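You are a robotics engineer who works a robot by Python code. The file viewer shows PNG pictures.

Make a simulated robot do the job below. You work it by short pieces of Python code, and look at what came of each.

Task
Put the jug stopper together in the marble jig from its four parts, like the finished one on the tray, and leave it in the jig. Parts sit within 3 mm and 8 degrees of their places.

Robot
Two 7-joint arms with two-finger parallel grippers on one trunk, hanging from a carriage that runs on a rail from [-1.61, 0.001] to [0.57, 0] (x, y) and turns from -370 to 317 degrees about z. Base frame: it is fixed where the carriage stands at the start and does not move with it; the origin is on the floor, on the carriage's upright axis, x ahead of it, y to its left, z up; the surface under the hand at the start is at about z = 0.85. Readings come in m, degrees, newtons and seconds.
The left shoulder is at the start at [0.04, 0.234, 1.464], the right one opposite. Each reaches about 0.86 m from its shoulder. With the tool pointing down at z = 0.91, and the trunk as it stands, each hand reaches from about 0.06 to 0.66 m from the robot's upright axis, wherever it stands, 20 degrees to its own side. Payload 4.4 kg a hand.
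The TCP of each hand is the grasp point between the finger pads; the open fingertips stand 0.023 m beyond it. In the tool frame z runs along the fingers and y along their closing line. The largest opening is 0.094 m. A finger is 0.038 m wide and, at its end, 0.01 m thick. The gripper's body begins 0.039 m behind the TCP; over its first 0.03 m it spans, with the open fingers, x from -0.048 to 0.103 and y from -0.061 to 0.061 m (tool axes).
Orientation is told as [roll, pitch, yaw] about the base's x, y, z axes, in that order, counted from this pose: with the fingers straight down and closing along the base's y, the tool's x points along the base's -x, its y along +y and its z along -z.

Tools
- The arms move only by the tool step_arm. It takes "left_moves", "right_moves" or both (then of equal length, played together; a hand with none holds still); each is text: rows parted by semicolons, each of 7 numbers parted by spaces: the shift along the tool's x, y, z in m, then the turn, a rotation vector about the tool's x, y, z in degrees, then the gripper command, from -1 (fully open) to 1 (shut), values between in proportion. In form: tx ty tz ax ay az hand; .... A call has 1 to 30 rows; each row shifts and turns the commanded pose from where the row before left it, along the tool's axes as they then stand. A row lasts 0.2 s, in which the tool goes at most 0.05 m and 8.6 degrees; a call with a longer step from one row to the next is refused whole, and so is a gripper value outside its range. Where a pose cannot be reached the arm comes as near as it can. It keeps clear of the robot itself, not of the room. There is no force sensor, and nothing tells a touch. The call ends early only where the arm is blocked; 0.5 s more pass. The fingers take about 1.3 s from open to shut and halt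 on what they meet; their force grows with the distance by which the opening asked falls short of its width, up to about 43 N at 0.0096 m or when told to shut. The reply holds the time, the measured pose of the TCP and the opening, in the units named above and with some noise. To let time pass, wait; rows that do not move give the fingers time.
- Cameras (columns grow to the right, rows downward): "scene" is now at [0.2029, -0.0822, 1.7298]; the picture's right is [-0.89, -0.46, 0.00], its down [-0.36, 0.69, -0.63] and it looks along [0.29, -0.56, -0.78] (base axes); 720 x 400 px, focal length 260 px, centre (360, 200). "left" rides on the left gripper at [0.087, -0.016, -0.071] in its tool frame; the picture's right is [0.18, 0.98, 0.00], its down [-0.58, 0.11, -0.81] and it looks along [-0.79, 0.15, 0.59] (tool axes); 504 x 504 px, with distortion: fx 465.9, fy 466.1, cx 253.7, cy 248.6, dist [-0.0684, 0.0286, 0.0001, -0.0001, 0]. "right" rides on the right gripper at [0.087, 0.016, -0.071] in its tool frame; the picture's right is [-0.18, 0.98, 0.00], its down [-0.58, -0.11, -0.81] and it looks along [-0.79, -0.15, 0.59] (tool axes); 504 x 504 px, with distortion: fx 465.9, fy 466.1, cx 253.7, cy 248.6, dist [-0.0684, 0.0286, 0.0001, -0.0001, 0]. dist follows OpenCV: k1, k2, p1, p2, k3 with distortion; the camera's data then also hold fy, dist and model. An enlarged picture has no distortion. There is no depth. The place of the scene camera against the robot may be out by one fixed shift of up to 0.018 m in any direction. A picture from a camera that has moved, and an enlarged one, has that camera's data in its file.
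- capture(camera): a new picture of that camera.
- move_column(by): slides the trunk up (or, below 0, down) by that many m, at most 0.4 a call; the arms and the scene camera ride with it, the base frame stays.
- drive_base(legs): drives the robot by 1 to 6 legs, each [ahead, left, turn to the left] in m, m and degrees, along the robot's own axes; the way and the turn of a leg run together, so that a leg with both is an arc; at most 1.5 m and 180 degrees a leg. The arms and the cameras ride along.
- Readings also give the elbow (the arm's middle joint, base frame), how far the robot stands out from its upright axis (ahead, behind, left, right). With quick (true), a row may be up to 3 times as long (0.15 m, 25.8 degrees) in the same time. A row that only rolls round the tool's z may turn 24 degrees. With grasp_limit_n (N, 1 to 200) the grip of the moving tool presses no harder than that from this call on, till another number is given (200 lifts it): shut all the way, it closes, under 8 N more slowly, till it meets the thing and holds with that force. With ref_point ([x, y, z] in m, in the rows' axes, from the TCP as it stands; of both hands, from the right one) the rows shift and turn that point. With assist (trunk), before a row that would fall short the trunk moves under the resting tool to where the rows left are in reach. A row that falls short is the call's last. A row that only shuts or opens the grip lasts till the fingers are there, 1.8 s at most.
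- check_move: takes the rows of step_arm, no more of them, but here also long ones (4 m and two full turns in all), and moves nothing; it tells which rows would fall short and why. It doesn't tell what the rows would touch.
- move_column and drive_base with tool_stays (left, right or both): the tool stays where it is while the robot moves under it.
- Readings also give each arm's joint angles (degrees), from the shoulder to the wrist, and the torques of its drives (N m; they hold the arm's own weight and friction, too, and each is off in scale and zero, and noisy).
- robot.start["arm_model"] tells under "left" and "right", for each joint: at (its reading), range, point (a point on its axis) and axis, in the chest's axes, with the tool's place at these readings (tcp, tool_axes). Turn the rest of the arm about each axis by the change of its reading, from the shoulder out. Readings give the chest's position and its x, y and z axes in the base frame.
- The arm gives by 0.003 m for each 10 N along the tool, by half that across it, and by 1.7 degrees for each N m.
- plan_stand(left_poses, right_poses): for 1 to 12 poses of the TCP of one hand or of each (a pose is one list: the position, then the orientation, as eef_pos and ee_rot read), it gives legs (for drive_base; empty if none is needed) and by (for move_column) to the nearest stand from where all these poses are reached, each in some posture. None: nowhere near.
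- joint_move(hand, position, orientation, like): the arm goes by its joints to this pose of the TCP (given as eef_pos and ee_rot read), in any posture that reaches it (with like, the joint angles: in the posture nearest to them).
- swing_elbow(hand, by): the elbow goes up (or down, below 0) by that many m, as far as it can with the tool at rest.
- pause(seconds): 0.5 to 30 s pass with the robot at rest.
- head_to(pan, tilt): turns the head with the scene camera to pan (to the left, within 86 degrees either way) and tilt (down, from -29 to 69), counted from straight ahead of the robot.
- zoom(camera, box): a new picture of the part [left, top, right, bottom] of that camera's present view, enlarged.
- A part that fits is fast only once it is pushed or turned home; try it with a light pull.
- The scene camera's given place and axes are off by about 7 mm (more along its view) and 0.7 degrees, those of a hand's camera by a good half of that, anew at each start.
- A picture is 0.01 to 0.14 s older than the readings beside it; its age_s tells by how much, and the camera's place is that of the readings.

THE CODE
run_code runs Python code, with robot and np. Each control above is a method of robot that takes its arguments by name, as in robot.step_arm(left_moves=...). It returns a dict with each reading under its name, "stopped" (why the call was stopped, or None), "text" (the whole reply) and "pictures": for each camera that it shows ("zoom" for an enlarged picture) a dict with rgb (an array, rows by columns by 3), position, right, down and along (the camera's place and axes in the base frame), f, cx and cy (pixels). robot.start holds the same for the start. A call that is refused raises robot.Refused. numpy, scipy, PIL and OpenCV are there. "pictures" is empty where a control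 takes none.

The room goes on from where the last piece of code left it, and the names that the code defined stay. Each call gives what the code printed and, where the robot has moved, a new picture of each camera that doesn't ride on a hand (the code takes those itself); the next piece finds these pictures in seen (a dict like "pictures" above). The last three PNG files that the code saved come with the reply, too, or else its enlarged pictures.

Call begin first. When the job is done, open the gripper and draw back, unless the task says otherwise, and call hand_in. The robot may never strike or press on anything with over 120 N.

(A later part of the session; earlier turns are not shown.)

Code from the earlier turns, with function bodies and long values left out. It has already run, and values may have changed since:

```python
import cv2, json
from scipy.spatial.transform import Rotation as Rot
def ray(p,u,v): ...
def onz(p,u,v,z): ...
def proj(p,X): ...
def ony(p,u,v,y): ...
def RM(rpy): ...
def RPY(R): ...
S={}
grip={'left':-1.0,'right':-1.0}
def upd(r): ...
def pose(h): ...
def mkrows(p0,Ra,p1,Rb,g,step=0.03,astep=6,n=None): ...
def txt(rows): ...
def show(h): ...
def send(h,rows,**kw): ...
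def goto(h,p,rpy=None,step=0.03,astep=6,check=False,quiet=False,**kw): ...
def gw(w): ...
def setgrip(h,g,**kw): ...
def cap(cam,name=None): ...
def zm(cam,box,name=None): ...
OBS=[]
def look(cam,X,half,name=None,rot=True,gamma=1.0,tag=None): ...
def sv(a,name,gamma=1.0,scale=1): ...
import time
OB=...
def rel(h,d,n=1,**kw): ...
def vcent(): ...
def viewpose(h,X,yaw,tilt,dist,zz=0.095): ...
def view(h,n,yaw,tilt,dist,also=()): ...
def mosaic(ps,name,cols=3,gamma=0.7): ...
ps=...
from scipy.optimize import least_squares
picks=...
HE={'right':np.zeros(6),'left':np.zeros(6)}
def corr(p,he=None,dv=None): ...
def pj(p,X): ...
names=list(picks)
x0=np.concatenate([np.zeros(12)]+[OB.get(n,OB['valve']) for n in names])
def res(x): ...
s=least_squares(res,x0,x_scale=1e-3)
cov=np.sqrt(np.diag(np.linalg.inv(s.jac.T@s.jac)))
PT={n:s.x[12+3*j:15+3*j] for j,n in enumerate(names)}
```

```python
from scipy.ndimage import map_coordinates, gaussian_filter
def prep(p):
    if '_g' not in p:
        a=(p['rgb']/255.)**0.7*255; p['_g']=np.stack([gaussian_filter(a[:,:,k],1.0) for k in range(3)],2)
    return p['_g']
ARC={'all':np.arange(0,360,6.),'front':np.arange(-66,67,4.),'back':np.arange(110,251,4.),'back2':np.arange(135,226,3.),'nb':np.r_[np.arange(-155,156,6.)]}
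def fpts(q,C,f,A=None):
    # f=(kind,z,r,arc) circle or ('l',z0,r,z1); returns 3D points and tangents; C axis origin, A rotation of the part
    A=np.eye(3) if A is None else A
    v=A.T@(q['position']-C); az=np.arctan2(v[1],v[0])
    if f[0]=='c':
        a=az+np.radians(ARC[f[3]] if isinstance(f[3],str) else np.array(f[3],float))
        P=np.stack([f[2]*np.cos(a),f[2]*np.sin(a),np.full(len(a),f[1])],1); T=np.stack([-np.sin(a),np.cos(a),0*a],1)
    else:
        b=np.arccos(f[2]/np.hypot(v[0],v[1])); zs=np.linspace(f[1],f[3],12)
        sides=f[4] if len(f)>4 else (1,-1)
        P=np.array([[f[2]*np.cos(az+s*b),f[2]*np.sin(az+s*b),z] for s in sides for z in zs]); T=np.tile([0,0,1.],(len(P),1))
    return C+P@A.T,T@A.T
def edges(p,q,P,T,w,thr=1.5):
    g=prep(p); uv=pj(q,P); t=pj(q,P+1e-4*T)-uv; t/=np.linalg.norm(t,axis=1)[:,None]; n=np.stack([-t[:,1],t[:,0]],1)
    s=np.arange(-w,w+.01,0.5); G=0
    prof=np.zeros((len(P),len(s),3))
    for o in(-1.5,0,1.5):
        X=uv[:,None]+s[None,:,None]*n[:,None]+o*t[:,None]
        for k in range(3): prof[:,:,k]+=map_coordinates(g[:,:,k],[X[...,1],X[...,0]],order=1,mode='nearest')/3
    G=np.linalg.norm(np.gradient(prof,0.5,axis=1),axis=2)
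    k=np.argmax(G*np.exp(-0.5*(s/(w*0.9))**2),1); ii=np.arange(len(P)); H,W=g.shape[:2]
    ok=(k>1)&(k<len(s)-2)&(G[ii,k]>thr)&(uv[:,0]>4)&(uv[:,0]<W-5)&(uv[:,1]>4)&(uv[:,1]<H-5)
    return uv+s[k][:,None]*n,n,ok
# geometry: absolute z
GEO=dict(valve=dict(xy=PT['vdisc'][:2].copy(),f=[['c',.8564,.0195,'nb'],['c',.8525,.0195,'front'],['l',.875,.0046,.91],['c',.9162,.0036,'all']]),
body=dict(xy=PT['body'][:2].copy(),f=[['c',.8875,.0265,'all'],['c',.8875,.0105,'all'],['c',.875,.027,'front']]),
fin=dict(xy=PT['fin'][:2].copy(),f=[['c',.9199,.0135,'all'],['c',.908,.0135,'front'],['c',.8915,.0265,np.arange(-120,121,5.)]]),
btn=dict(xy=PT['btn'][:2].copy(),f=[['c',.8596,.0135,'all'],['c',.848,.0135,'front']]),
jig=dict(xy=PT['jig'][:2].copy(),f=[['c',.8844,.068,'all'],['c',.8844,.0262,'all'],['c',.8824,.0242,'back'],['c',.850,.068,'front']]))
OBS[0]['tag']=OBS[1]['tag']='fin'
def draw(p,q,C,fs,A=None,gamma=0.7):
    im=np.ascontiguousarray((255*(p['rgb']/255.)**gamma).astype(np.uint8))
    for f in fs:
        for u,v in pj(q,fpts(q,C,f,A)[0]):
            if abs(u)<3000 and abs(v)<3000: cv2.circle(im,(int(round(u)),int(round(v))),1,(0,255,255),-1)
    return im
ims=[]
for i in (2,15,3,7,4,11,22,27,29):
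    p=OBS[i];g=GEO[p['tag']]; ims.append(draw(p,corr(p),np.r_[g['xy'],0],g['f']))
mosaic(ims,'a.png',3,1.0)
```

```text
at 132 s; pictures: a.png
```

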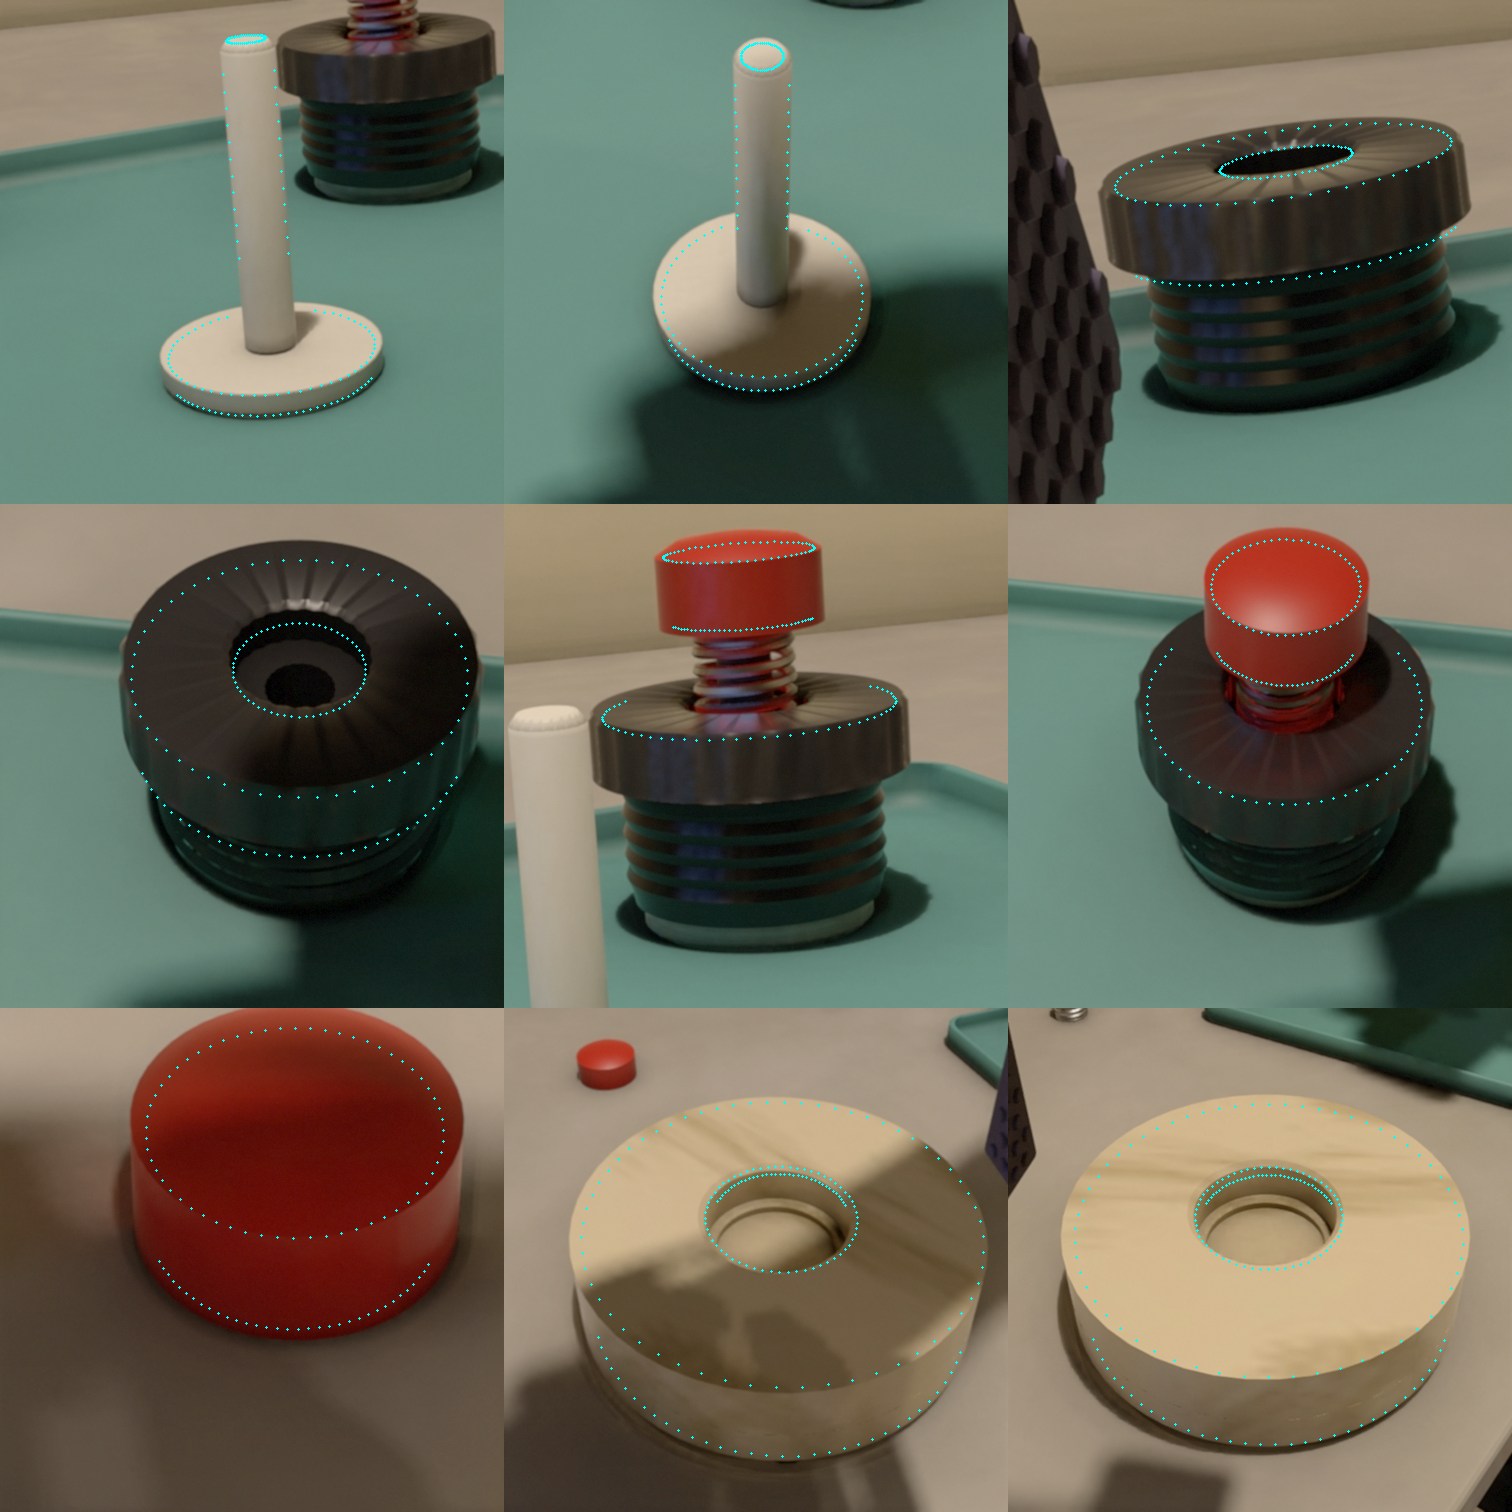

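View /workdir/runs/start0/a.png

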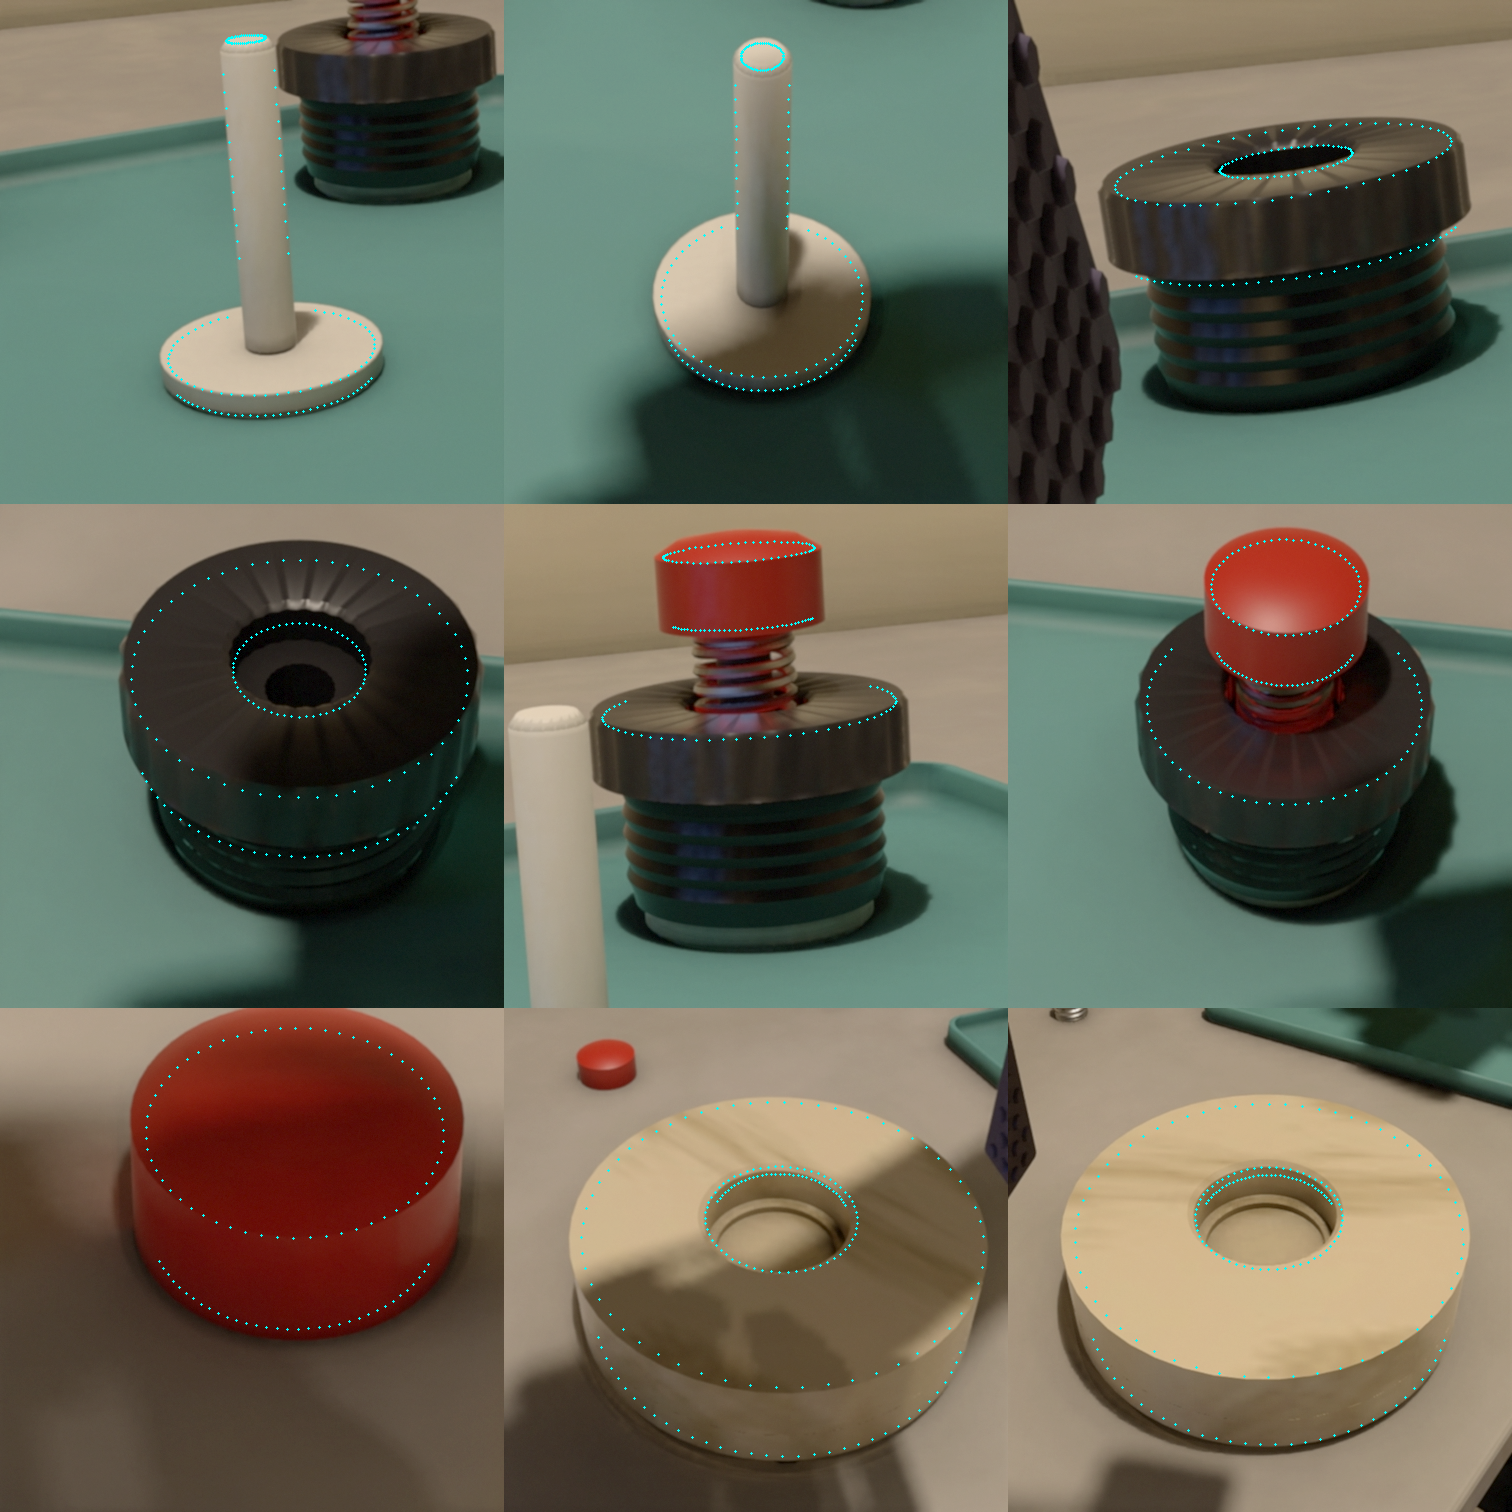

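```python
GEO['valve']['f']=[['c',.8564,.021,'nb'],['c',.8527,.021,'front'],['l',.875,.0049,.91],['c',.9162,.0037,'all']]
GEO['body']['f']=[['c',.888,.0277,'all'],['c',.888,.011,'all'],['c',.876,.028,'front']]
GEO['fin']['f']=[['c',.9199,.015,'nb'],['c',.908,.015,'front'],['c',.892,.0277,np.arange(-120,121,5.)]]
GEO['btn']['f']=[['c',.8598,.015,'nb'],['c',.8485,.015,'front']]
GEO['jig']['f']=[['c',.8844,.070,'all'],['c',.8844,.027,'all'],['c',.8824,.025,'back'],['c',.850,.070,'front']]
views=[i for i,o in enumerate(OBS) if o['tag'] in GEO]
# initial per-view offsets from the picks
DV={i:np.zeros(6) for i in views}
for n,t in(('body','body'),('fin','fin'),('vdisc','valve'),('btn','btn'),('jig','jig')):
    for i,uv in picks[n].items():
        if OBS[i]['tag']==t:
            q=corr(OBS[i]); X=PT[n]; d=(X-q['position'])@q['along']; e=(pj(q,X)[0]-uv)*d/q['f']
            DV[i][:3]=e[0]*q['right']+e[1]*q['down']
def pack():
    x=[HE['right'],HE['left']]
    for t,g in GEO.items():
        x.append(g['xy'])
        for f in g['f']: x.append([f[1],f[2]] if f[0]=='c' else [f[2]])
    x+= [DV[i] for i in views]
    return np.concatenate(x)
def unpack(x):
    HE['right']=x[:6].copy();HE['left']=x[6:12].copy();k=12
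    for t,g in GEO.items():
        g['xy']=x[k:k+2].copy();k+=2
        for f in g['f']:
            if f[0]=='c': f[1],f[2]=x[k],x[k+1];k+=2
            else: f[2]=x[k];k+=1
    for i in views: DV[i]=x[k:k+6].copy();k+=6
    return k
from scipy.sparse import lil_matrix
def runBA(wmm):
    data={}
    for i in views:
        p=OBS[i];g=GEO[p['tag']];q=corr(p,dv=DV[i]);C=np.r_[g['xy'],0]; sc=((C+[0,0,.88]-q['position'])@q['along'])/q['f']
        data[i]=(sc,[edges(p,q,*fpts(q,C,f),max(3,round(wmm*1e-3/sc))) for f in g['f']])
    def rv(i):
        p=OBS[i];g=GEO[p['tag']];q=corr(p,dv=DV[i]);C=np.r_[g['xy'],0];sc,ds=data[i];o=[DV[i][:3]/0.0005,DV[i][3:]/0.002]
        for f,(e,n,ok) in zip(g['f'],ds):
            r=(((pj(q,fpts(q,C,f)[0])-e)*n).sum(1)*sc/0.00012)[ok]
            o.append(0.35*np.sign(r)*np.sqrt(np.log1p(r*r)))
        return np.concatenate(o)
    def pri(): return np.concatenate([HE[h]/np.array([.003]*3+[.005]*3) for h in HE])
    x=pack(); ng=len(x)-6*len(views)
    for it in range(6):
        unpack(x); r0=[pri()]+[rv(i) for i in views]; off=np.cumsum([0]+[len(a) for a in r0]); r=np.concatenate(r0); J=np.zeros((len(r),len(x)))
        for k in range(ng):
            y=x.copy();y[k]+=1e-6;unpack(y);J[:,k]=(np.concatenate([pri()]+[rv(i) for i in views])-r)/1e-6
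        for k in range(6):
            y=x.copy();y[ng+k::6]+=1e-6;unpack(y)
            for j,i in enumerate(views): J[off[j+1]:off[j+2],ng+6*j+k]=(rv(i)-r0[j+1])/1e-6
        H=J.T@J+np.eye(len(x))*1e5; x=x-0.6*np.linalg.solve(H,J.T@r)
    unpack(x); return r@r,np.sqrt(np.diag(np.linalg.inv(H)))
t0=time.time()
for w in(1.5,1.2,0.8,0.6): c,sd=runBA(w); print(c,time.time()-t0)
for h in HE: print(h,HE[h][:3]*1000,np.degrees(HE[h][3:]))
print(sd[:14]*1000)
for t,g in GEO.items(): print(t,g['xy'],[[f[0],round(f[1],4),round(f[2],4)] for f in g['f']])
D=np.array([DV[i] for i in views]); print(D[:,:3].std(0)*1000,np.degrees(D[:,3:].std(0)))
```

```text
690.5364550548799 6.543406009674072
530.3027079465465 12.105067491531372
395.4526904707087 17.720740795135498
341.70340016184974 23.258024215698242
right [-0.5855  1.2576  3.0079] [ 0.02   -0.2946  0.248 ]
left [ 2.6734  0.7641 -1.3101] [-0.3343 -0.1792 -0.1075]
[0.6604 0.4153 0.8289 0.7097 0.934  1.6785 0.7559 0.5921 0.9075 1.0409
 1.0172 2.3121 0.3697 0.4094]
valve [ 0.4052 -0.5008] [['c', np.float64(0.8574), np.float64(0.0211)], ['c', np.float64(0.8526), np.float64(0.0205)], ['l', 0.875, np.float64(0.005)], ['c', np.float64(0.9165), np.float64(0.0038)]]
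body [ 0.4925 -0.6117] [['c', np.float64(0.8887), np.float64(0.0279)], ['c', np.float64(0.8879), np.float64(0.0112)], ['c', np.float64(0.8767), np.float64(0.0289)]]
fin [ 0.354  -0.6092] [['c', np.float64(0.9202), np.float64(0.0149)], ['c', np.float64(0.9073), np.float64(0.0151)], ['c', np.float64(0.8929), np.float64(0.028)]]
btn [ 0.7539 -0.6286] [['c', np.float64(0.8613), np.float64(0.015)], ['c', np.float64(0.8481), np.float64(0.015)]]
jig [ 0.6985 -0.469 ] [['c', np.float64(0.8858), np.float64(0.0702)], ['c', np.float64(0.8829), np.float64(0.0259)], ['c', np.float64(0.8836), np.float64(0.0253)], ['c', np.float64(0.8526), np.float64(0.0704)]]
[0.3992 0.3961 0.3381] [0.0576 0.0486 0.0288]
at 132 s; pictures: none, as the robot has not moved
```

```python
def crop(p,q,X,half,size=756):
    q=dict(q); u,v=pj(q,X)[0]; d=(X-q['position'])@q['along']; hp=half*q['f']/d; s=size/(2*hp)
    M=np.array([[s,0,-s*(u-hp)],[0,s,-s*(v-hp)]]); q['rgb']=cv2.warpAffine(p['rgb'],M,(size,size),flags=cv2.INTER_CUBIC)
    q['f']=q['f']*s; q['cx']=s*(q['cx']-(u-hp)); q['cy']=s*(q['cy']-(v-hp)); q.pop('_g',None); return q
JC=np.r_[GEO['jig']['xy'],0]
fs=[['c',.8858,.0272,'all'],['c',.8836,.0253,'all'],['c',.8705,.0253,'back'],['c',.8705,.0225,'back'],['c',.8665,.0225,'back']]
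ims=[]
for i in(29,31):
    q=crop(OBS[i],corr(OBS[i],dv=DV[i]),JC+[0,0,.88],0.032); ims.append(draw(q,q,JC,fs))
BC=np.r_[GEO['body']['xy'],0]
q=crop(OBS[7],corr(OBS[7],dv=DV[7]),BC+[0,0,.886],0.016); ims.append(draw(q,q,BC,[['c',.8887,.0112,'all'],['c',.8817,.0112,'back'],['c',.8817,.0057,'all']],gamma=0.5))
SC=np.r_[PT['spr'][:2],0]
q=crop(OBS[18],corr(OBS[18]),SC+[0,0,.86],0.02); ims.append(draw(q,q,SC,[['c',.8695,.0092,'all'],['c',.8695,.007,'all'],['c',.849,.0092,'front']]))
mosaic(ims,'a.png',2,1.0)
```

```text
at 132 s; pictures: a.png
```

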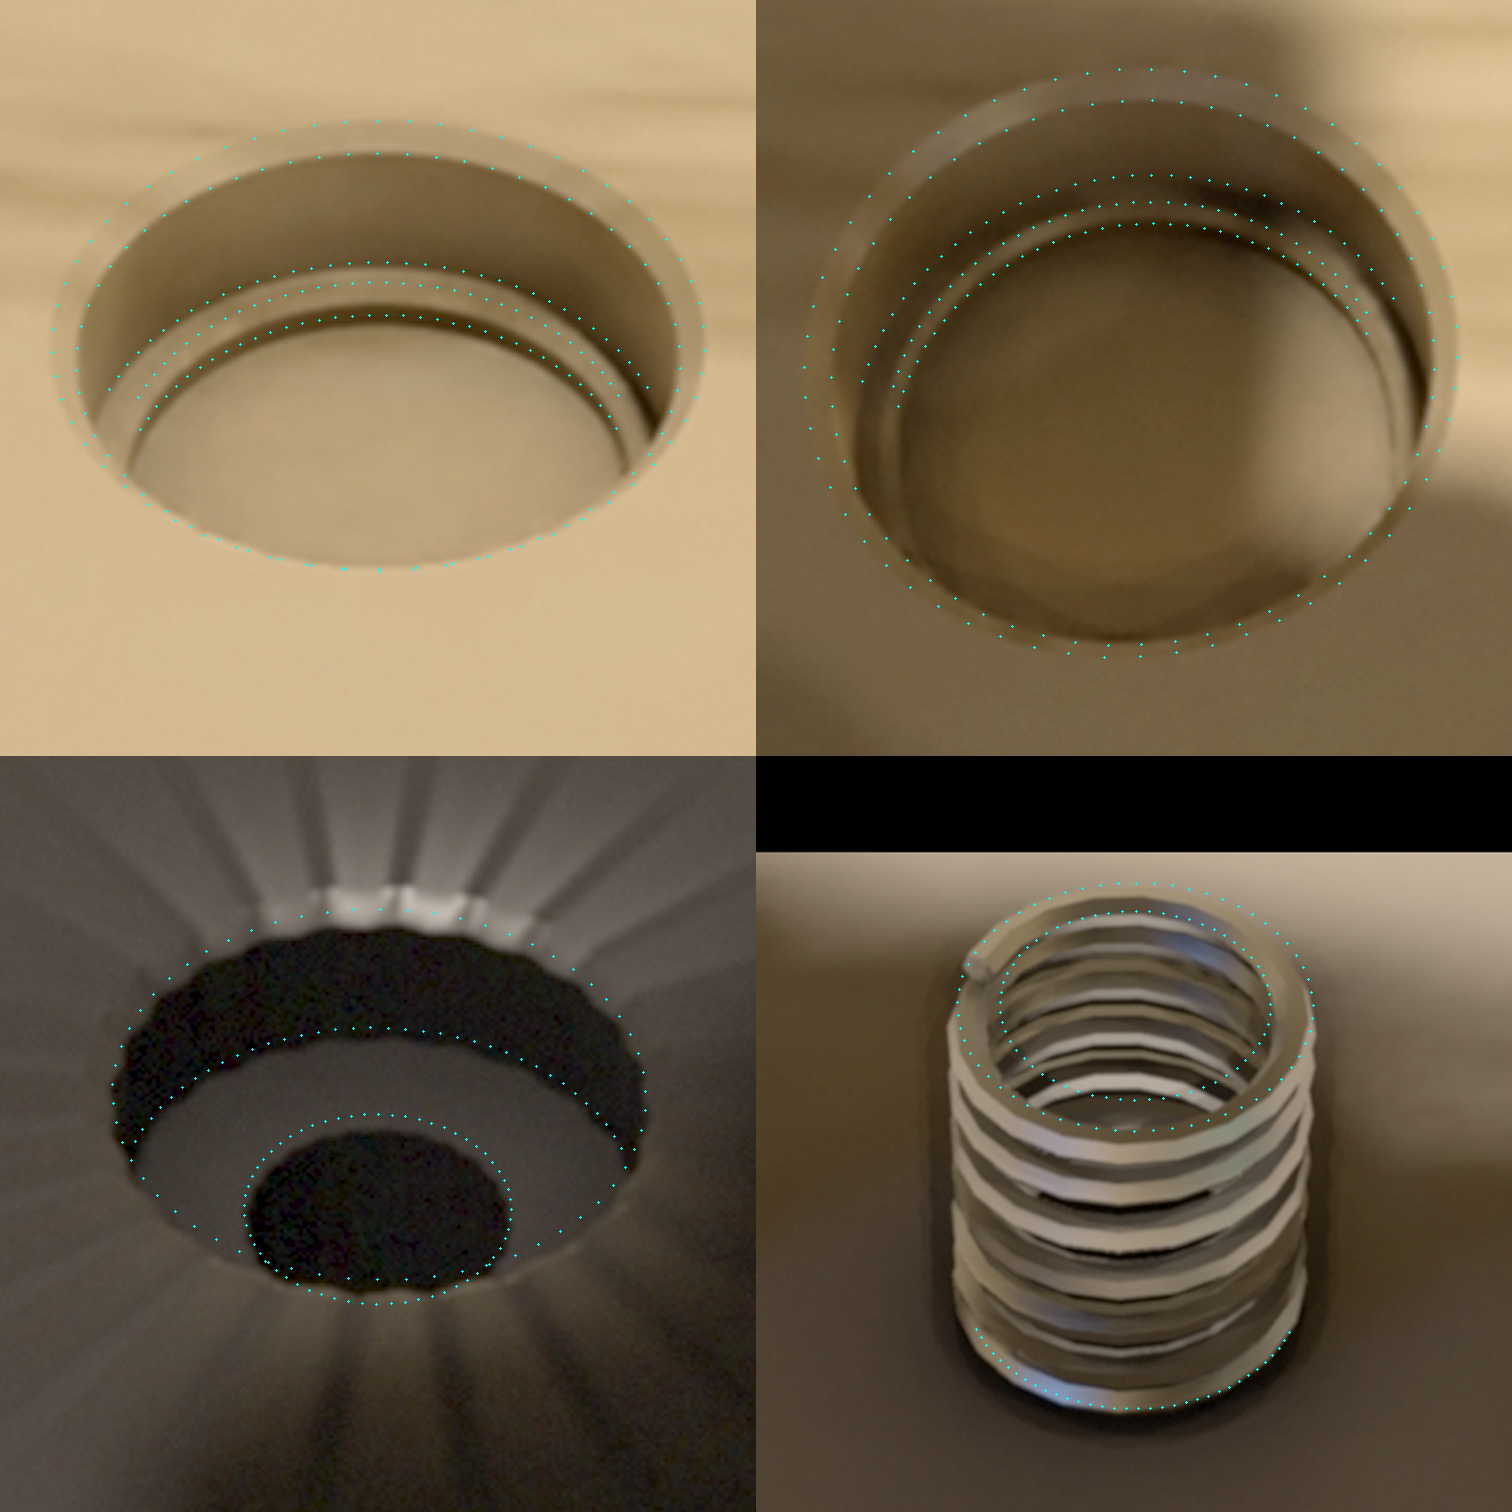

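```python
def fine(h,p,rpy=(0,0,-90),tol=0.0006,n=5,step=0.02,gain=0.8,verbose=True):
    R=RM(rpy) if np.shape(rpy)==(3,) else rpy; p=np.array(p,float)
    goto(h,p,R,step=step,quiet=True)
    for i in range(n):
        p0,Ra=pose(h); e=p-p0; a=Rot.from_matrix(Ra.T@R).as_rotvec()
        if np.abs(e).max()<tol and np.degrees(np.linalg.norm(a))<0.25: break
        if np.linalg.norm(e)>0.01: print('far off',e); break
        send(h,[list(gain*Ra.T@e)+list(gain*np.degrees(a))+[grip[h]]])
    if verbose: print(h,'err mm',(pose(h)[0]-p)*1000,S[h+'_ee_rot'],'w',S[h+'_width'])
t,R=viewpose('left',JC+[0,0,0.92],180,-25,0.29,zz=0.071); print(t)
goto('left',t+[0,0,0.06],R); goto('left',t,R)
VC=np.r_[GEO['valve']['xy'],0]
grip['right']=gw(0.045)
fine('right',VC+[0,0,0.97])
fine('right',VC+[0,0,0.945])
a=look('right',VC+[0,0,0.895],0.045); b=look('left',VC+[0,0,0.92],0.07)
ims=[draw(a,corr(a),VC,GEO['valve']['f']),a['full']['rgb'][::-1,::-1],draw(b,corr(b),VC,GEO['valve']['f'])]
mosaic(ims,'a.png',3,1.0)
```

```text
[ 0.8679 -0.4441  0.9629]
left pos [ 0.8665 -0.442   1.0232] rot [0.1, -25.2, 179.9] w 0.0941 q [77.2, 26.7, -86.1, 87.5, 100.8, -75.0, -62.3] elb [1.0778, -0.1466, 1.1876]
left pos [ 0.8684 -0.4446  0.9614] rot [0.0, -24.8, 180.0] w 0.0941 q [72.8, 25.0, -88.9, 82.9, 98.0, -70.9, -66.2] elb [1.07, -0.1502, 1.1589]
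right err mm [-0.2391 -0.4743 -0.6   ] [0.1, 0.1, -90.1] w 0.0453
right err mm [0.2609 0.0257 0.    ] [0.1, 0.2, -90.0] w 0.0453
at 139 s; pictures: scene, a.png
```

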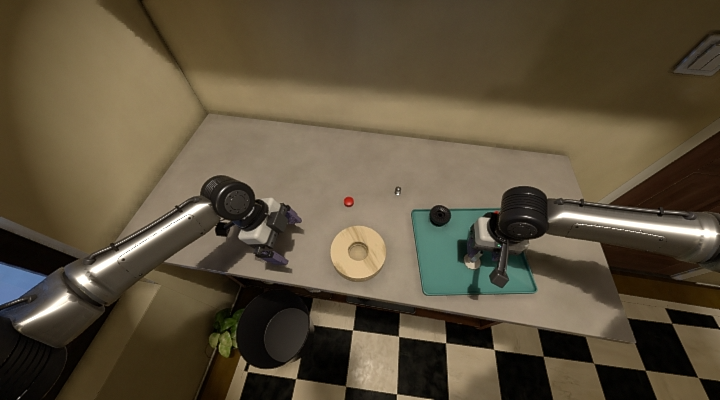

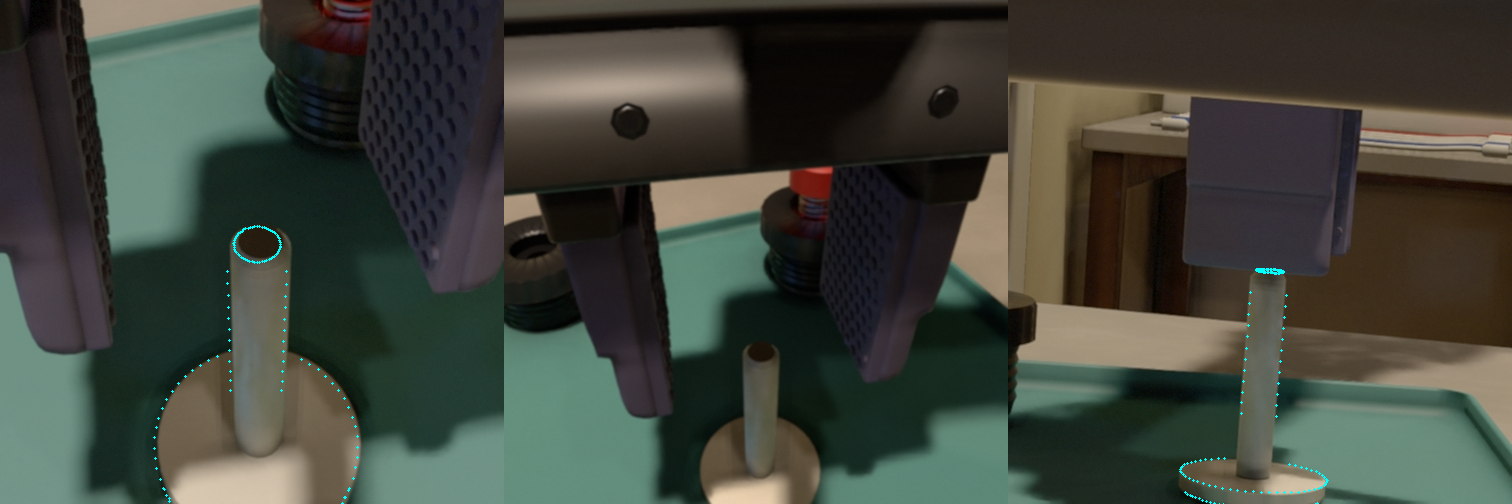

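```python
def drawfing(im,q,h='right'):
    p,R=pose(h); w=S[h+'_width']/2
    for s in(1,-1):
        pts=[[x,s*w,0.023] for x in np.linspace(-.019,.019,9)]+[[x,s*w,z] for x in(-.019,.019) for z in np.linspace(-.01,.023,8)]
        for u,v in pj(q,p+np.array(pts)@R.T): cv2.circle(im,(int(round(u)),int(round(v))),1,(255,255,0),-1)
    return im
fine('right',VC+[0,0,0.905],step=0.012)
a=look('right',VC+[0,0,0.895],0.04); b=look('left',VC+[0,0,0.89],0.05)
ims=[drawfing(draw(a,corr(a),VC,GEO['valve']['f']),corr(a)),drawfing(draw(b,corr(b),VC,GEO['valve']['f']),corr(b))]
mosaic(ims,'a.png',2,1.0)
```

```text
right err mm [ 1.3609 -0.2743  1.3   ] [-0.4, 0.0, -90.0] w 0.0453
at 143 s; pictures: scene, a.png
```

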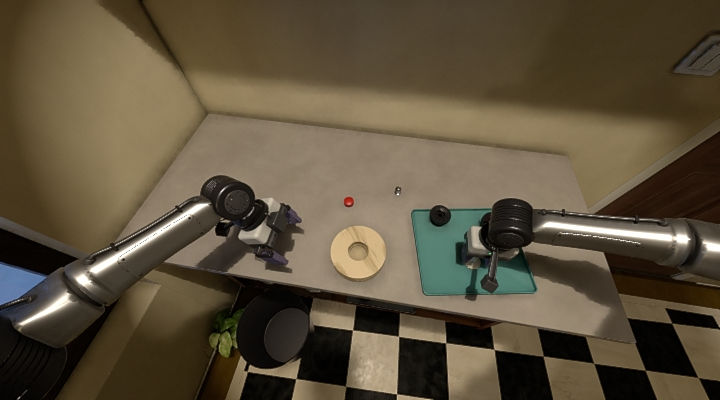

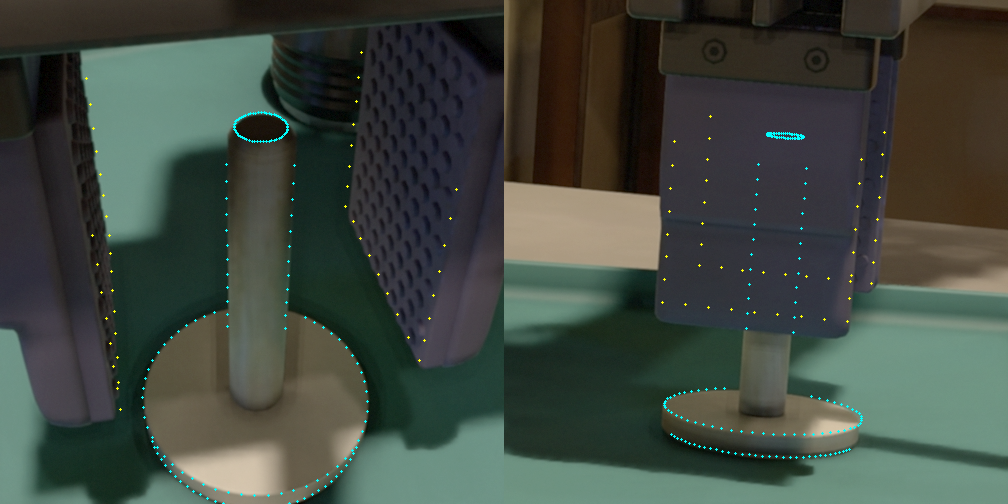

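```python
def trim(h,p,rpy=(0,0,-90),tol=(0.0005,0.0005,0.0007),atol=0.3,n=10,gain=0.5,log=False):
    R=RM(rpy) if np.shape(rpy)==(3,) else rpy; p=np.array(p,float)
    for i in range(n+1):
        p0,Ra=pose(h); e=p-p0; a=Rot.from_matrix(Ra.T@R).as_rotvec()
        if log: print(i,-e*1000,S[h+'_ee_rot'])
        if (np.abs(e)<np.array(tol)).all() and np.degrees(np.linalg.norm(a))<atol: break
        if i==n or np.linalg.norm(e)>0.01: break
        send(h,[list(gain*Ra.T@e)+list(gain*np.degrees(a))+[grip[h]]])
    print(h,'err mm',(pose(h)[0]-p)*1000,S[h+'_ee_rot'],'w',S[h+'_width'],'it',i)
def mv(h,p,rpy=(0,0,-90),step=0.02,**kw):
    goto(h,p,rpy,step=step,quiet=True); trim(h,p,rpy,**kw)
trim('right',VC+[0,0,0.905],log=True)
```

```text
0 [ 1.3609 -0.2743  1.3   ] [-0.4, 0.0, -90.0]
1 [-2.2391  0.4257 -1.4   ] [0.2, -0.2, -90.0]
2 [-0.2391  0.1257  1.5   ] [0.1, -0.1, -90.0]
3 [ 0.5609  0.0257 -0.    ] [0.1, -0.1, -90.0]
4 [ 0.4609  0.1257 -0.    ] [0.1, -0.1, -90.0]
right err mm [0.4609 0.1257 0.    ] [0.1, -0.1, -90.0] w 0.0453 it 4
at 145 s; pictures: scene
```

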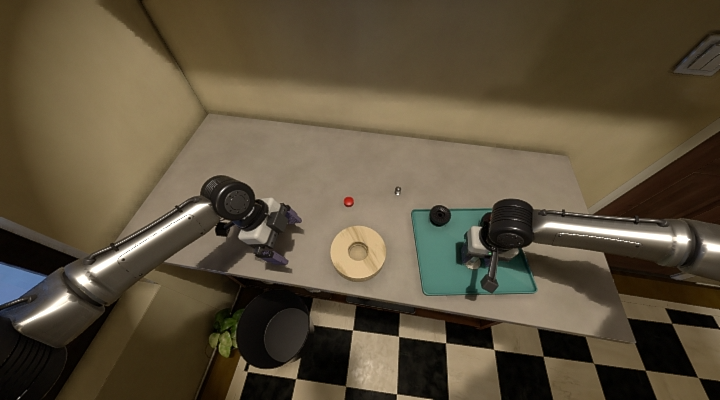

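```python
setgrip('right',1.0,grasp_limit_n=15)
upd(robot.pause(seconds=0.5)); show('right')
Pg=pose('right')
a=look('right',VC+[0,0,0.865],0.035); b=look('left',VC+[0,0,0.875],0.045)
ims=[draw(a,corr(a),VC,GEO['valve']['f']),draw(b,corr(b),VC,GEO['valve']['f'])]
goto('right',VC+[0,0,0.975],[0,0,-90],step=0.012)
a=look('right',VC+[0,0,0.935],0.035); b=look('left',VC+[0,0,0.94],0.045)
ims+=[a['rgb'],b['rgb']]
mosaic(ims,'a.png',2,1.0)
```

```text
right pos [ 0.4058 -0.5007  0.9049] rot [0.1, -0.1, -90.0] w 0.0089 q [51.9, 76.1, -83.0, 120.6, 65.7, -69.2, 78.0] elb [0.1153, -0.4096, 1.1911]
right pos [ 0.4058 -0.5007  0.9049] rot [0.1, -0.1, -90.0] w 0.0089 q [51.9, 76.1, -83.0, 120.6, 65.7, -69.2, 78.0] elb [0.1153, -0.4096, 1.1911]
right pos [ 0.405  -0.5014  0.9767] rot [-0.1, 0.2, -89.9] w 0.0089 q [57.1, 80.0, -77.7, 126.2, 73.6, -77.4, 76.9] elb [0.1046, -0.4028, 1.2174]
at 151 s; pictures: scene, a.png
```

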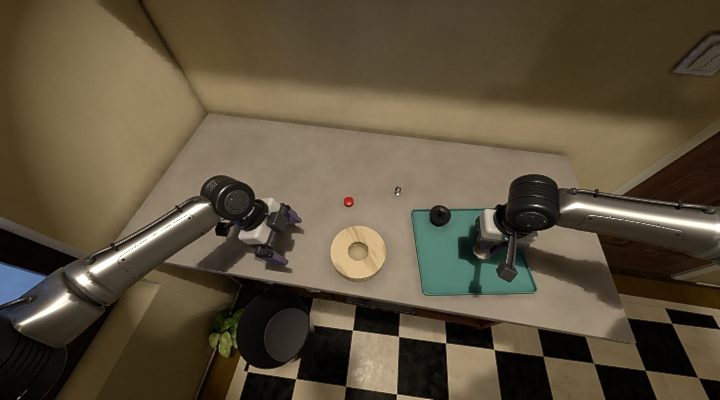

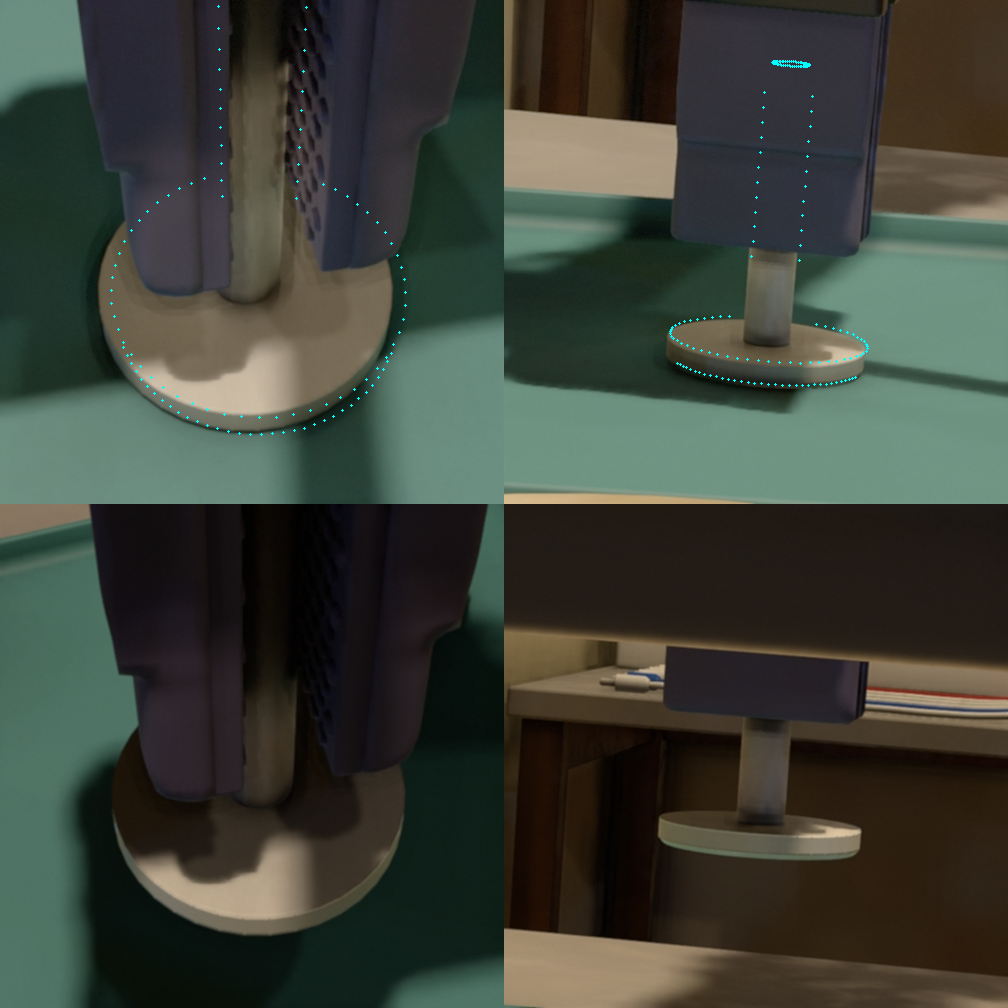

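```python
def fitcam(p,C,fs,ws=(2.0,1.2,0.7,0.5),q=None):
    q=corr(p) if q is None else dict(q); pos0=q['position'].copy(); d=np.zeros(3)
    sc=((C+[0,0,fs[0][1]]-pos0)@q['along'])/q['f']
    for w in ws:
        q['position']=pos0+d
        ds=[edges(p,q,*fpts(q,C,f),max(3,round(w*1e-3/sc))) for f in fs]
        def rs(x):
            q['position']=pos0+x
            return np.concatenate([x/0.003]+[(((pj(q,fpts(q,C,f)[0])-e)*n).sum(1)*sc/0.00015)[ok] for f,(e,n,ok) in zip(fs,ds)])
        d=least_squares(rs,d,loss='cauchy',x_scale=1e-3,diff_step=None).x
    q['position']=pos0+d; q['d']=d; return q
def fitobj(items,C0,tilt=False,ws=(2.0,1.2,0.7,0.5),zref=0.0,prior=0.003):
    # items: (p,q,fs); features' z are relative to C
    x=np.zeros(5)
    def CA(x): return C0+x[:3],Rot.from_rotvec([x[3]*30*tilt,x[4]*30*tilt,0]).as_matrix()
    for w in ws:
        C,A=CA(x); D=[]
        for p,q,fs in items:
            sc=((C-q['position'])@q['along'])/q['f']
            D.append((sc,[edges(p,q,*fpts(q,C,f,A),max(3,round(w*1e-3/sc))) for f in fs]))
        def rs(x):
            C,A=CA(x); o=[x/prior]
            for (p,q,fs),(sc,ds) in zip(items,D):
                o+=[(((pj(q,fpts(q,C,f,A)[0])-e)*n).sum(1)*sc/0.00015)[ok] for f,(e,n,ok) in zip(fs,ds)]
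            return np.concatenate(o)
        x=least_squares(rs,x,loss='cauchy',x_scale=1e-3).x
    return CA(x)
JF=[['c',.8858,.0702,'all'],['c',.8836,.0253,'back']]
JFr=[['c',.8858,.0272,np.arange(-100,101,4.)],['c',.8836,.0253,np.r_[np.arange(60,121,4.),-np.arange(60,121,4.)]]]
mv('right',JC+[0,0,0.975],step=0.03)
mv('right',JC+[0,0,0.945],step=0.01)
a=look('right',JC+[0,0,0.89],0.04); b=look('left',JC+[0,0,0.895],0.075)
H0=pose('right')[0]+[0,0,0.8574-0.9049]   # disc top centre
VFr=[['c',0,.0211,np.arange(-95,96,4.)],['c',-.004,.0211,'front']]
VFl=[['c',0,.0211,np.arange(-130,131,4.)],['c',-.004,.0211,'front'],['l',.003,.005,.02]]
qa=corr(a);qb=corr(b)
def draw2(p,q,*objs,gamma=0.7):
    im=np.ascontiguousarray((255*(p['rgb']/255.)**gamma).astype(np.uint8))
    for k,o in enumerate(objs):
        C,fs=o[:2];A=o[2] if len(o)>2 else None
        for f in fs:
            for u,v in pj(q,fpts(q,C,f,A)[0]):
                if abs(u)<3000 and abs(v)<3000: cv2.circle(im,(int(round(u)),int(round(v))),1,[(0,255,255),(255,0,255),(255,255,0)][k],-1)
    return im
mosaic([draw2(a,qa,(JC,JFr),(H0,VFr)),draw2(b,qb,(JC,JF),(H0,VFl))],'a.png',2,1.0)
```

```text
right err mm [ 0.0387 -0.3962  0.6   ] [-0.2, -0.2, -90.0] w 0.0089 it 2
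right err mm [-0.1613 -0.9962 -0.1   ] [0.2, -0.1, -90.0] w 0.0089 it 10
at 160 s; pictures: scene, a.png
```

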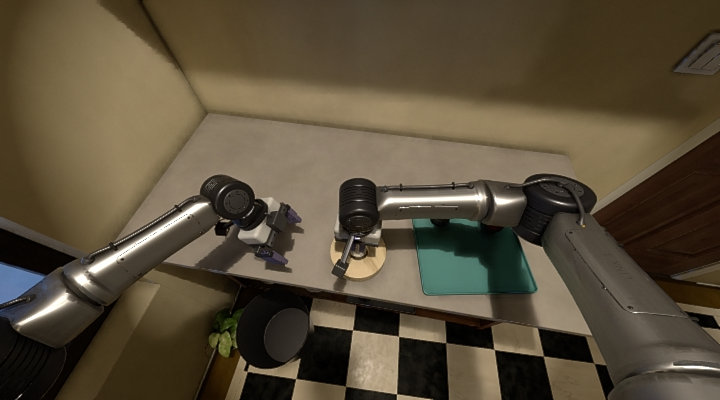

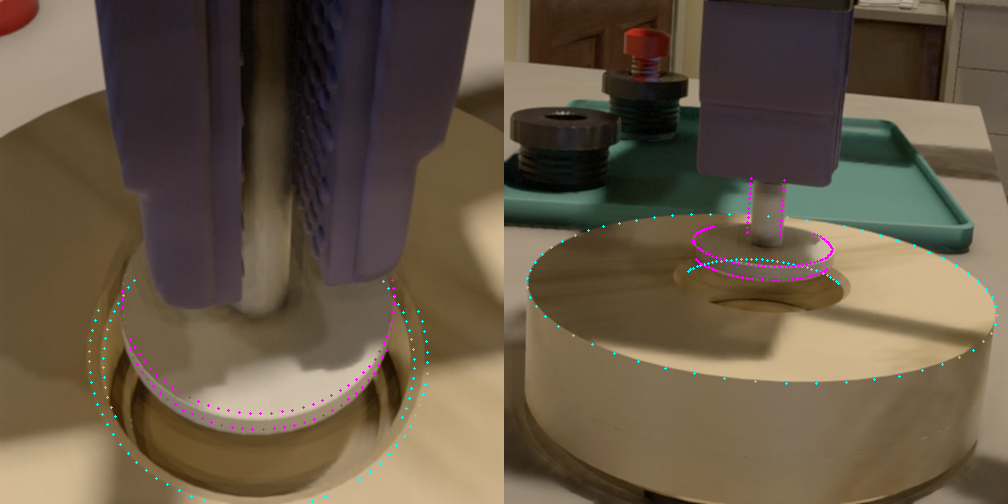

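```python
qa=fitcam(a,JC,JFr,ws=(1.0,0.7,0.5)); qb=fitcam(b,JC,[JF[0]]); print(qa['d']*1000,qb['d']*1000)
C,A=fitobj([(a,qa,VFr),(b,qb,VFl)],H0,tilt=True,ws=(1.2,0.8,0.6))
print('disc - jig mm',(C-JC)[:2]*1000,C[2],'axis',A[:,2],'disc-tcp',(C-pose('right')[0])*1000)
mosaic([draw2(a,qa,(JC,JFr),(C,VFr,A)),draw2(b,qb,(JC,JF),(C,VFl,A))],'a.png',2,1.0)
print(S['right_joint torques'])
```

```text
[-0.4384  0.5469 -0.0255] [1.3385 0.3805 0.2   ]
disc - jig mm [-0.0948  0.1646] 0.8970228525670618 axis [-0.0248 -0.0079  0.9997] disc-tcp [  0.0664   1.1608 -47.8771]
[20.47, 1.7, 8.09, 2.03, 0.03, -0.03, -0.08]
at 160 s; pictures: a.png
```

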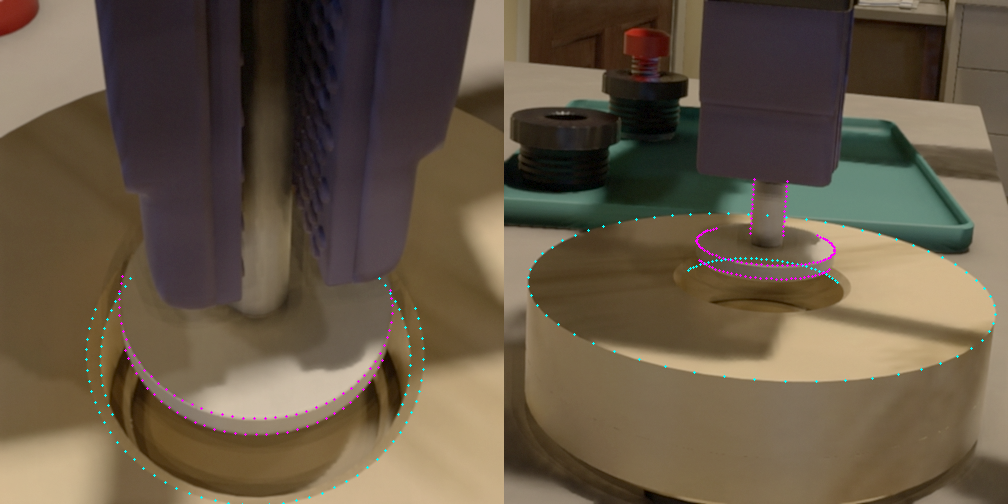

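```python
HO=C-pose('right')[0]
def down(h,dz,n,dxy=(0,0),**kw):
    p0,R=pose(h); t=R.T@np.array([dxy[0],dxy[1],-dz])/n
    r=send(h,[list(t)+[0,0,0,grip[h]]]*n,**kw); p=pose(h)[0]
    print('tcp-jig mm',np.round((p-JC)[:2]*1000,2),'z',p[2],S[h+'_ee_rot'],'w',S[h+'_width'],'tq',S[h+'_joint torques'])
down('right',0.010,4)
down('right',0.010,4)
a=look('right',JC+[0,0,0.88],0.036); b=look('left',JC+[0,0,0.895],0.04)
H=pose('right')[0]+HO
mosaic([draw2(a,corr(a),(JC,JFr),(H,VFr)),draw2(b,corr(b),(JC,JF),(H,VFl))],'a.png',2,1.0)
```

```text
tcp-jig mm [ 1.54 -0.9 ] z 0.9338 [0.2, -0.2, -90.0] w 0.0089 tq [20.16, 1.07, 7.88, 1.93, -0.05, -0.06, -0.06]
tcp-jig mm [-0.26 -0.9 ] z 0.9245 [0.1, -0.1, -90.0] w 0.0089 tq [19.73, 1.17, 7.89, 2.48, -0.11, -0.05, -0.01]
at 162 s; pictures: scene, a.png
```

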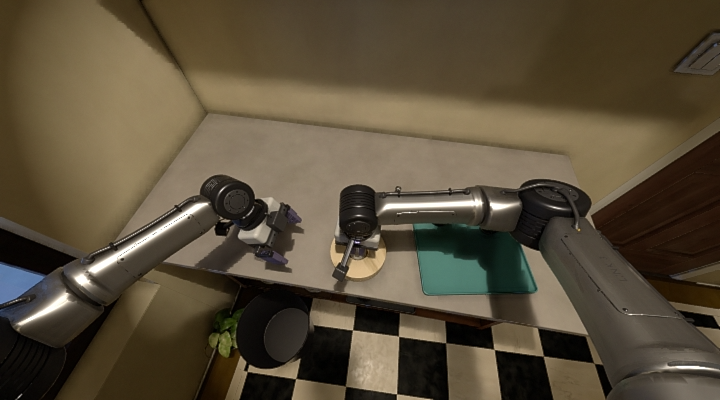

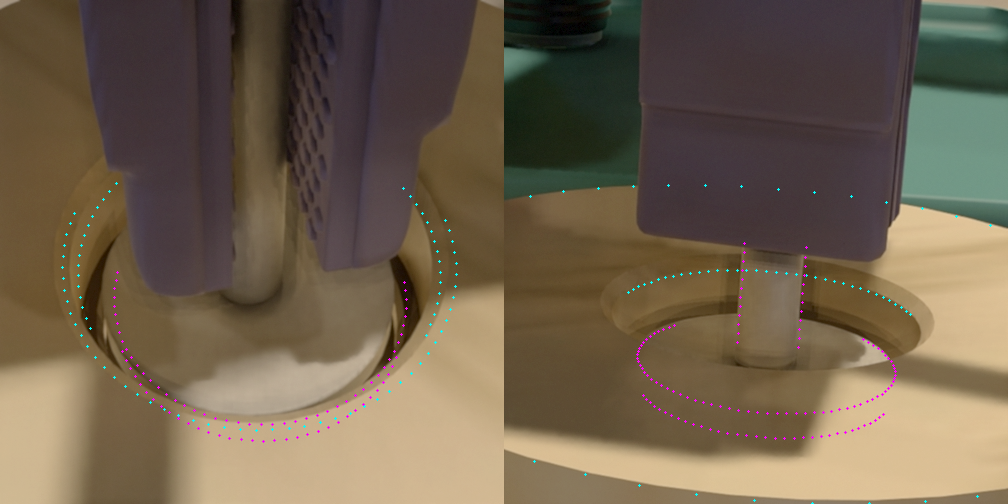

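```python
for i in list(range(5,12))+list(range(36,len(OBS))):
    p=OBS[i]
    if p['cam']=='right':
        tp,Rt=p['tcp']; print(i,(Rt.T@(p['position']-tp))*1000,Rt.T@p['along'],(Rt.T@(p['full']['position']-tp))*1000,p['cx'],p['cy'],p['f'])
for k in range(3):
    r=robot.capture(camera='right'); print([k for k in r.keys()][:6],r['pictures']['right']['position'],r['pictures']['right']['along'])
upd(robot.pause(seconds=0.5)); print(pose('right')[0]-JC)
a=look('right',JC+[0,0,0.88],0.036);print(a['position'],a['along'])
H=pose('right')[0]+HO
mosaic([draw2(a,corr(a),(JC,JFr),(H,VFr))],'a.png',1,1.0)
```

```text
5 [ 85.6271  15.1955 -72.655 ] [-0.7942 -0.1478  0.5894] [ 85.6271  15.1955 -72.655 ] 255.5 -64.10000000000002 1580.3
6 [ 87.0921  16.6744 -70.7992] [-0.7924 -0.1488  0.5916] [ 87.0921  16.6744 -70.7992] 247.1 -57.700000000000045 1591.9
7 [ 84.7938  14.9102 -70.3175] [-0.792  -0.1476  0.5924] [ 84.7938  14.9102 -70.3175] 255.5 -62.10000000000002 1570.5
8 [ 85.226   15.9766 -70.7428] [-0.7931 -0.1489  0.5906] [ 85.226   15.9766 -70.7428] 252.2 -50.10000000000002 1570.5
9 [ 85.2805  19.0777 -70.0796] [-0.7922 -0.1477  0.5922] [ 85.2805  19.0777 -70.0796] 233.2 -18.399999999999977 1325.6
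10 [ 86.0956  16.4068 -69.8079] [-0.7935 -0.1473  0.5906] [ 86.0956  16.4068 -69.8079] 254.8 11.600000000000023 1311.9
11 [ 84.7478  14.9158 -70.9753] [-0.7929 -0.1471  0.5912] [ 84.7478  14.9158 -70.9753] 256.3 -9.700000000000045 1310.7
36 [ 85.447   16.1232 -70.5741] [-0.7928 -0.1491  0.591 ] [ 85.447   16.1232 -70.5741] 248.2 79.19999999999999 775.0
38 [ 86.5     16.2116 -70.0149] [-0.7924 -0.1498  0.5913] [ 86.5     16.2116 -70.0149] 244.2 164.89999999999998 735.5
40 [ 84.9779  17.0222 -70.0188] [-0.7943 -0.1492  0.5888] [ 84.9779  17.0222 -70.0188] 239.10000000000002 -14.399999999999977 949.1
42 [ 84.7135  16.3266 -69.2333] [-0.7917 -0.1505  0.592 ] [ 84.7135  16.3266 -69.2333] 251.8 -14.399999999999977 949.5
44 [ 86.278   16.0441 -69.8951] [-0.7933 -0.1478  0.5908] [ 86.278   16.0441 -69.8951] 249.7 20.100000000000023 883.2
46 [ 86.3756  17.6245 -71.3202] [-0.7943 -0.1493  0.589 ] [ 86.3756  17.6245 -71.3202] 241.39999999999998 -14.399999999999977 949.1
['stopped', 'text', 'taken', 'pictures'] [ 0.7157 -0.3834  0.9957] [-0.1483 -0.7953 -0.5879]
['stopped', 'text', 'taken', 'pictures'] [ 0.7157 -0.3834  0.9957] [-0.1483 -0.7953 -0.5879]
['stopped', 'text', 'taken', 'pictures'] [ 0.7157 -0.3834  0.9957] [-0.1483 -0.7953 -0.5879]
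[-0.0001 -0.001   0.9247]
[ 0.7158 -0.3834  0.9958] [-0.1478 -0.7955 -0.5877]
at 162 s; pictures: scene, a.png
```

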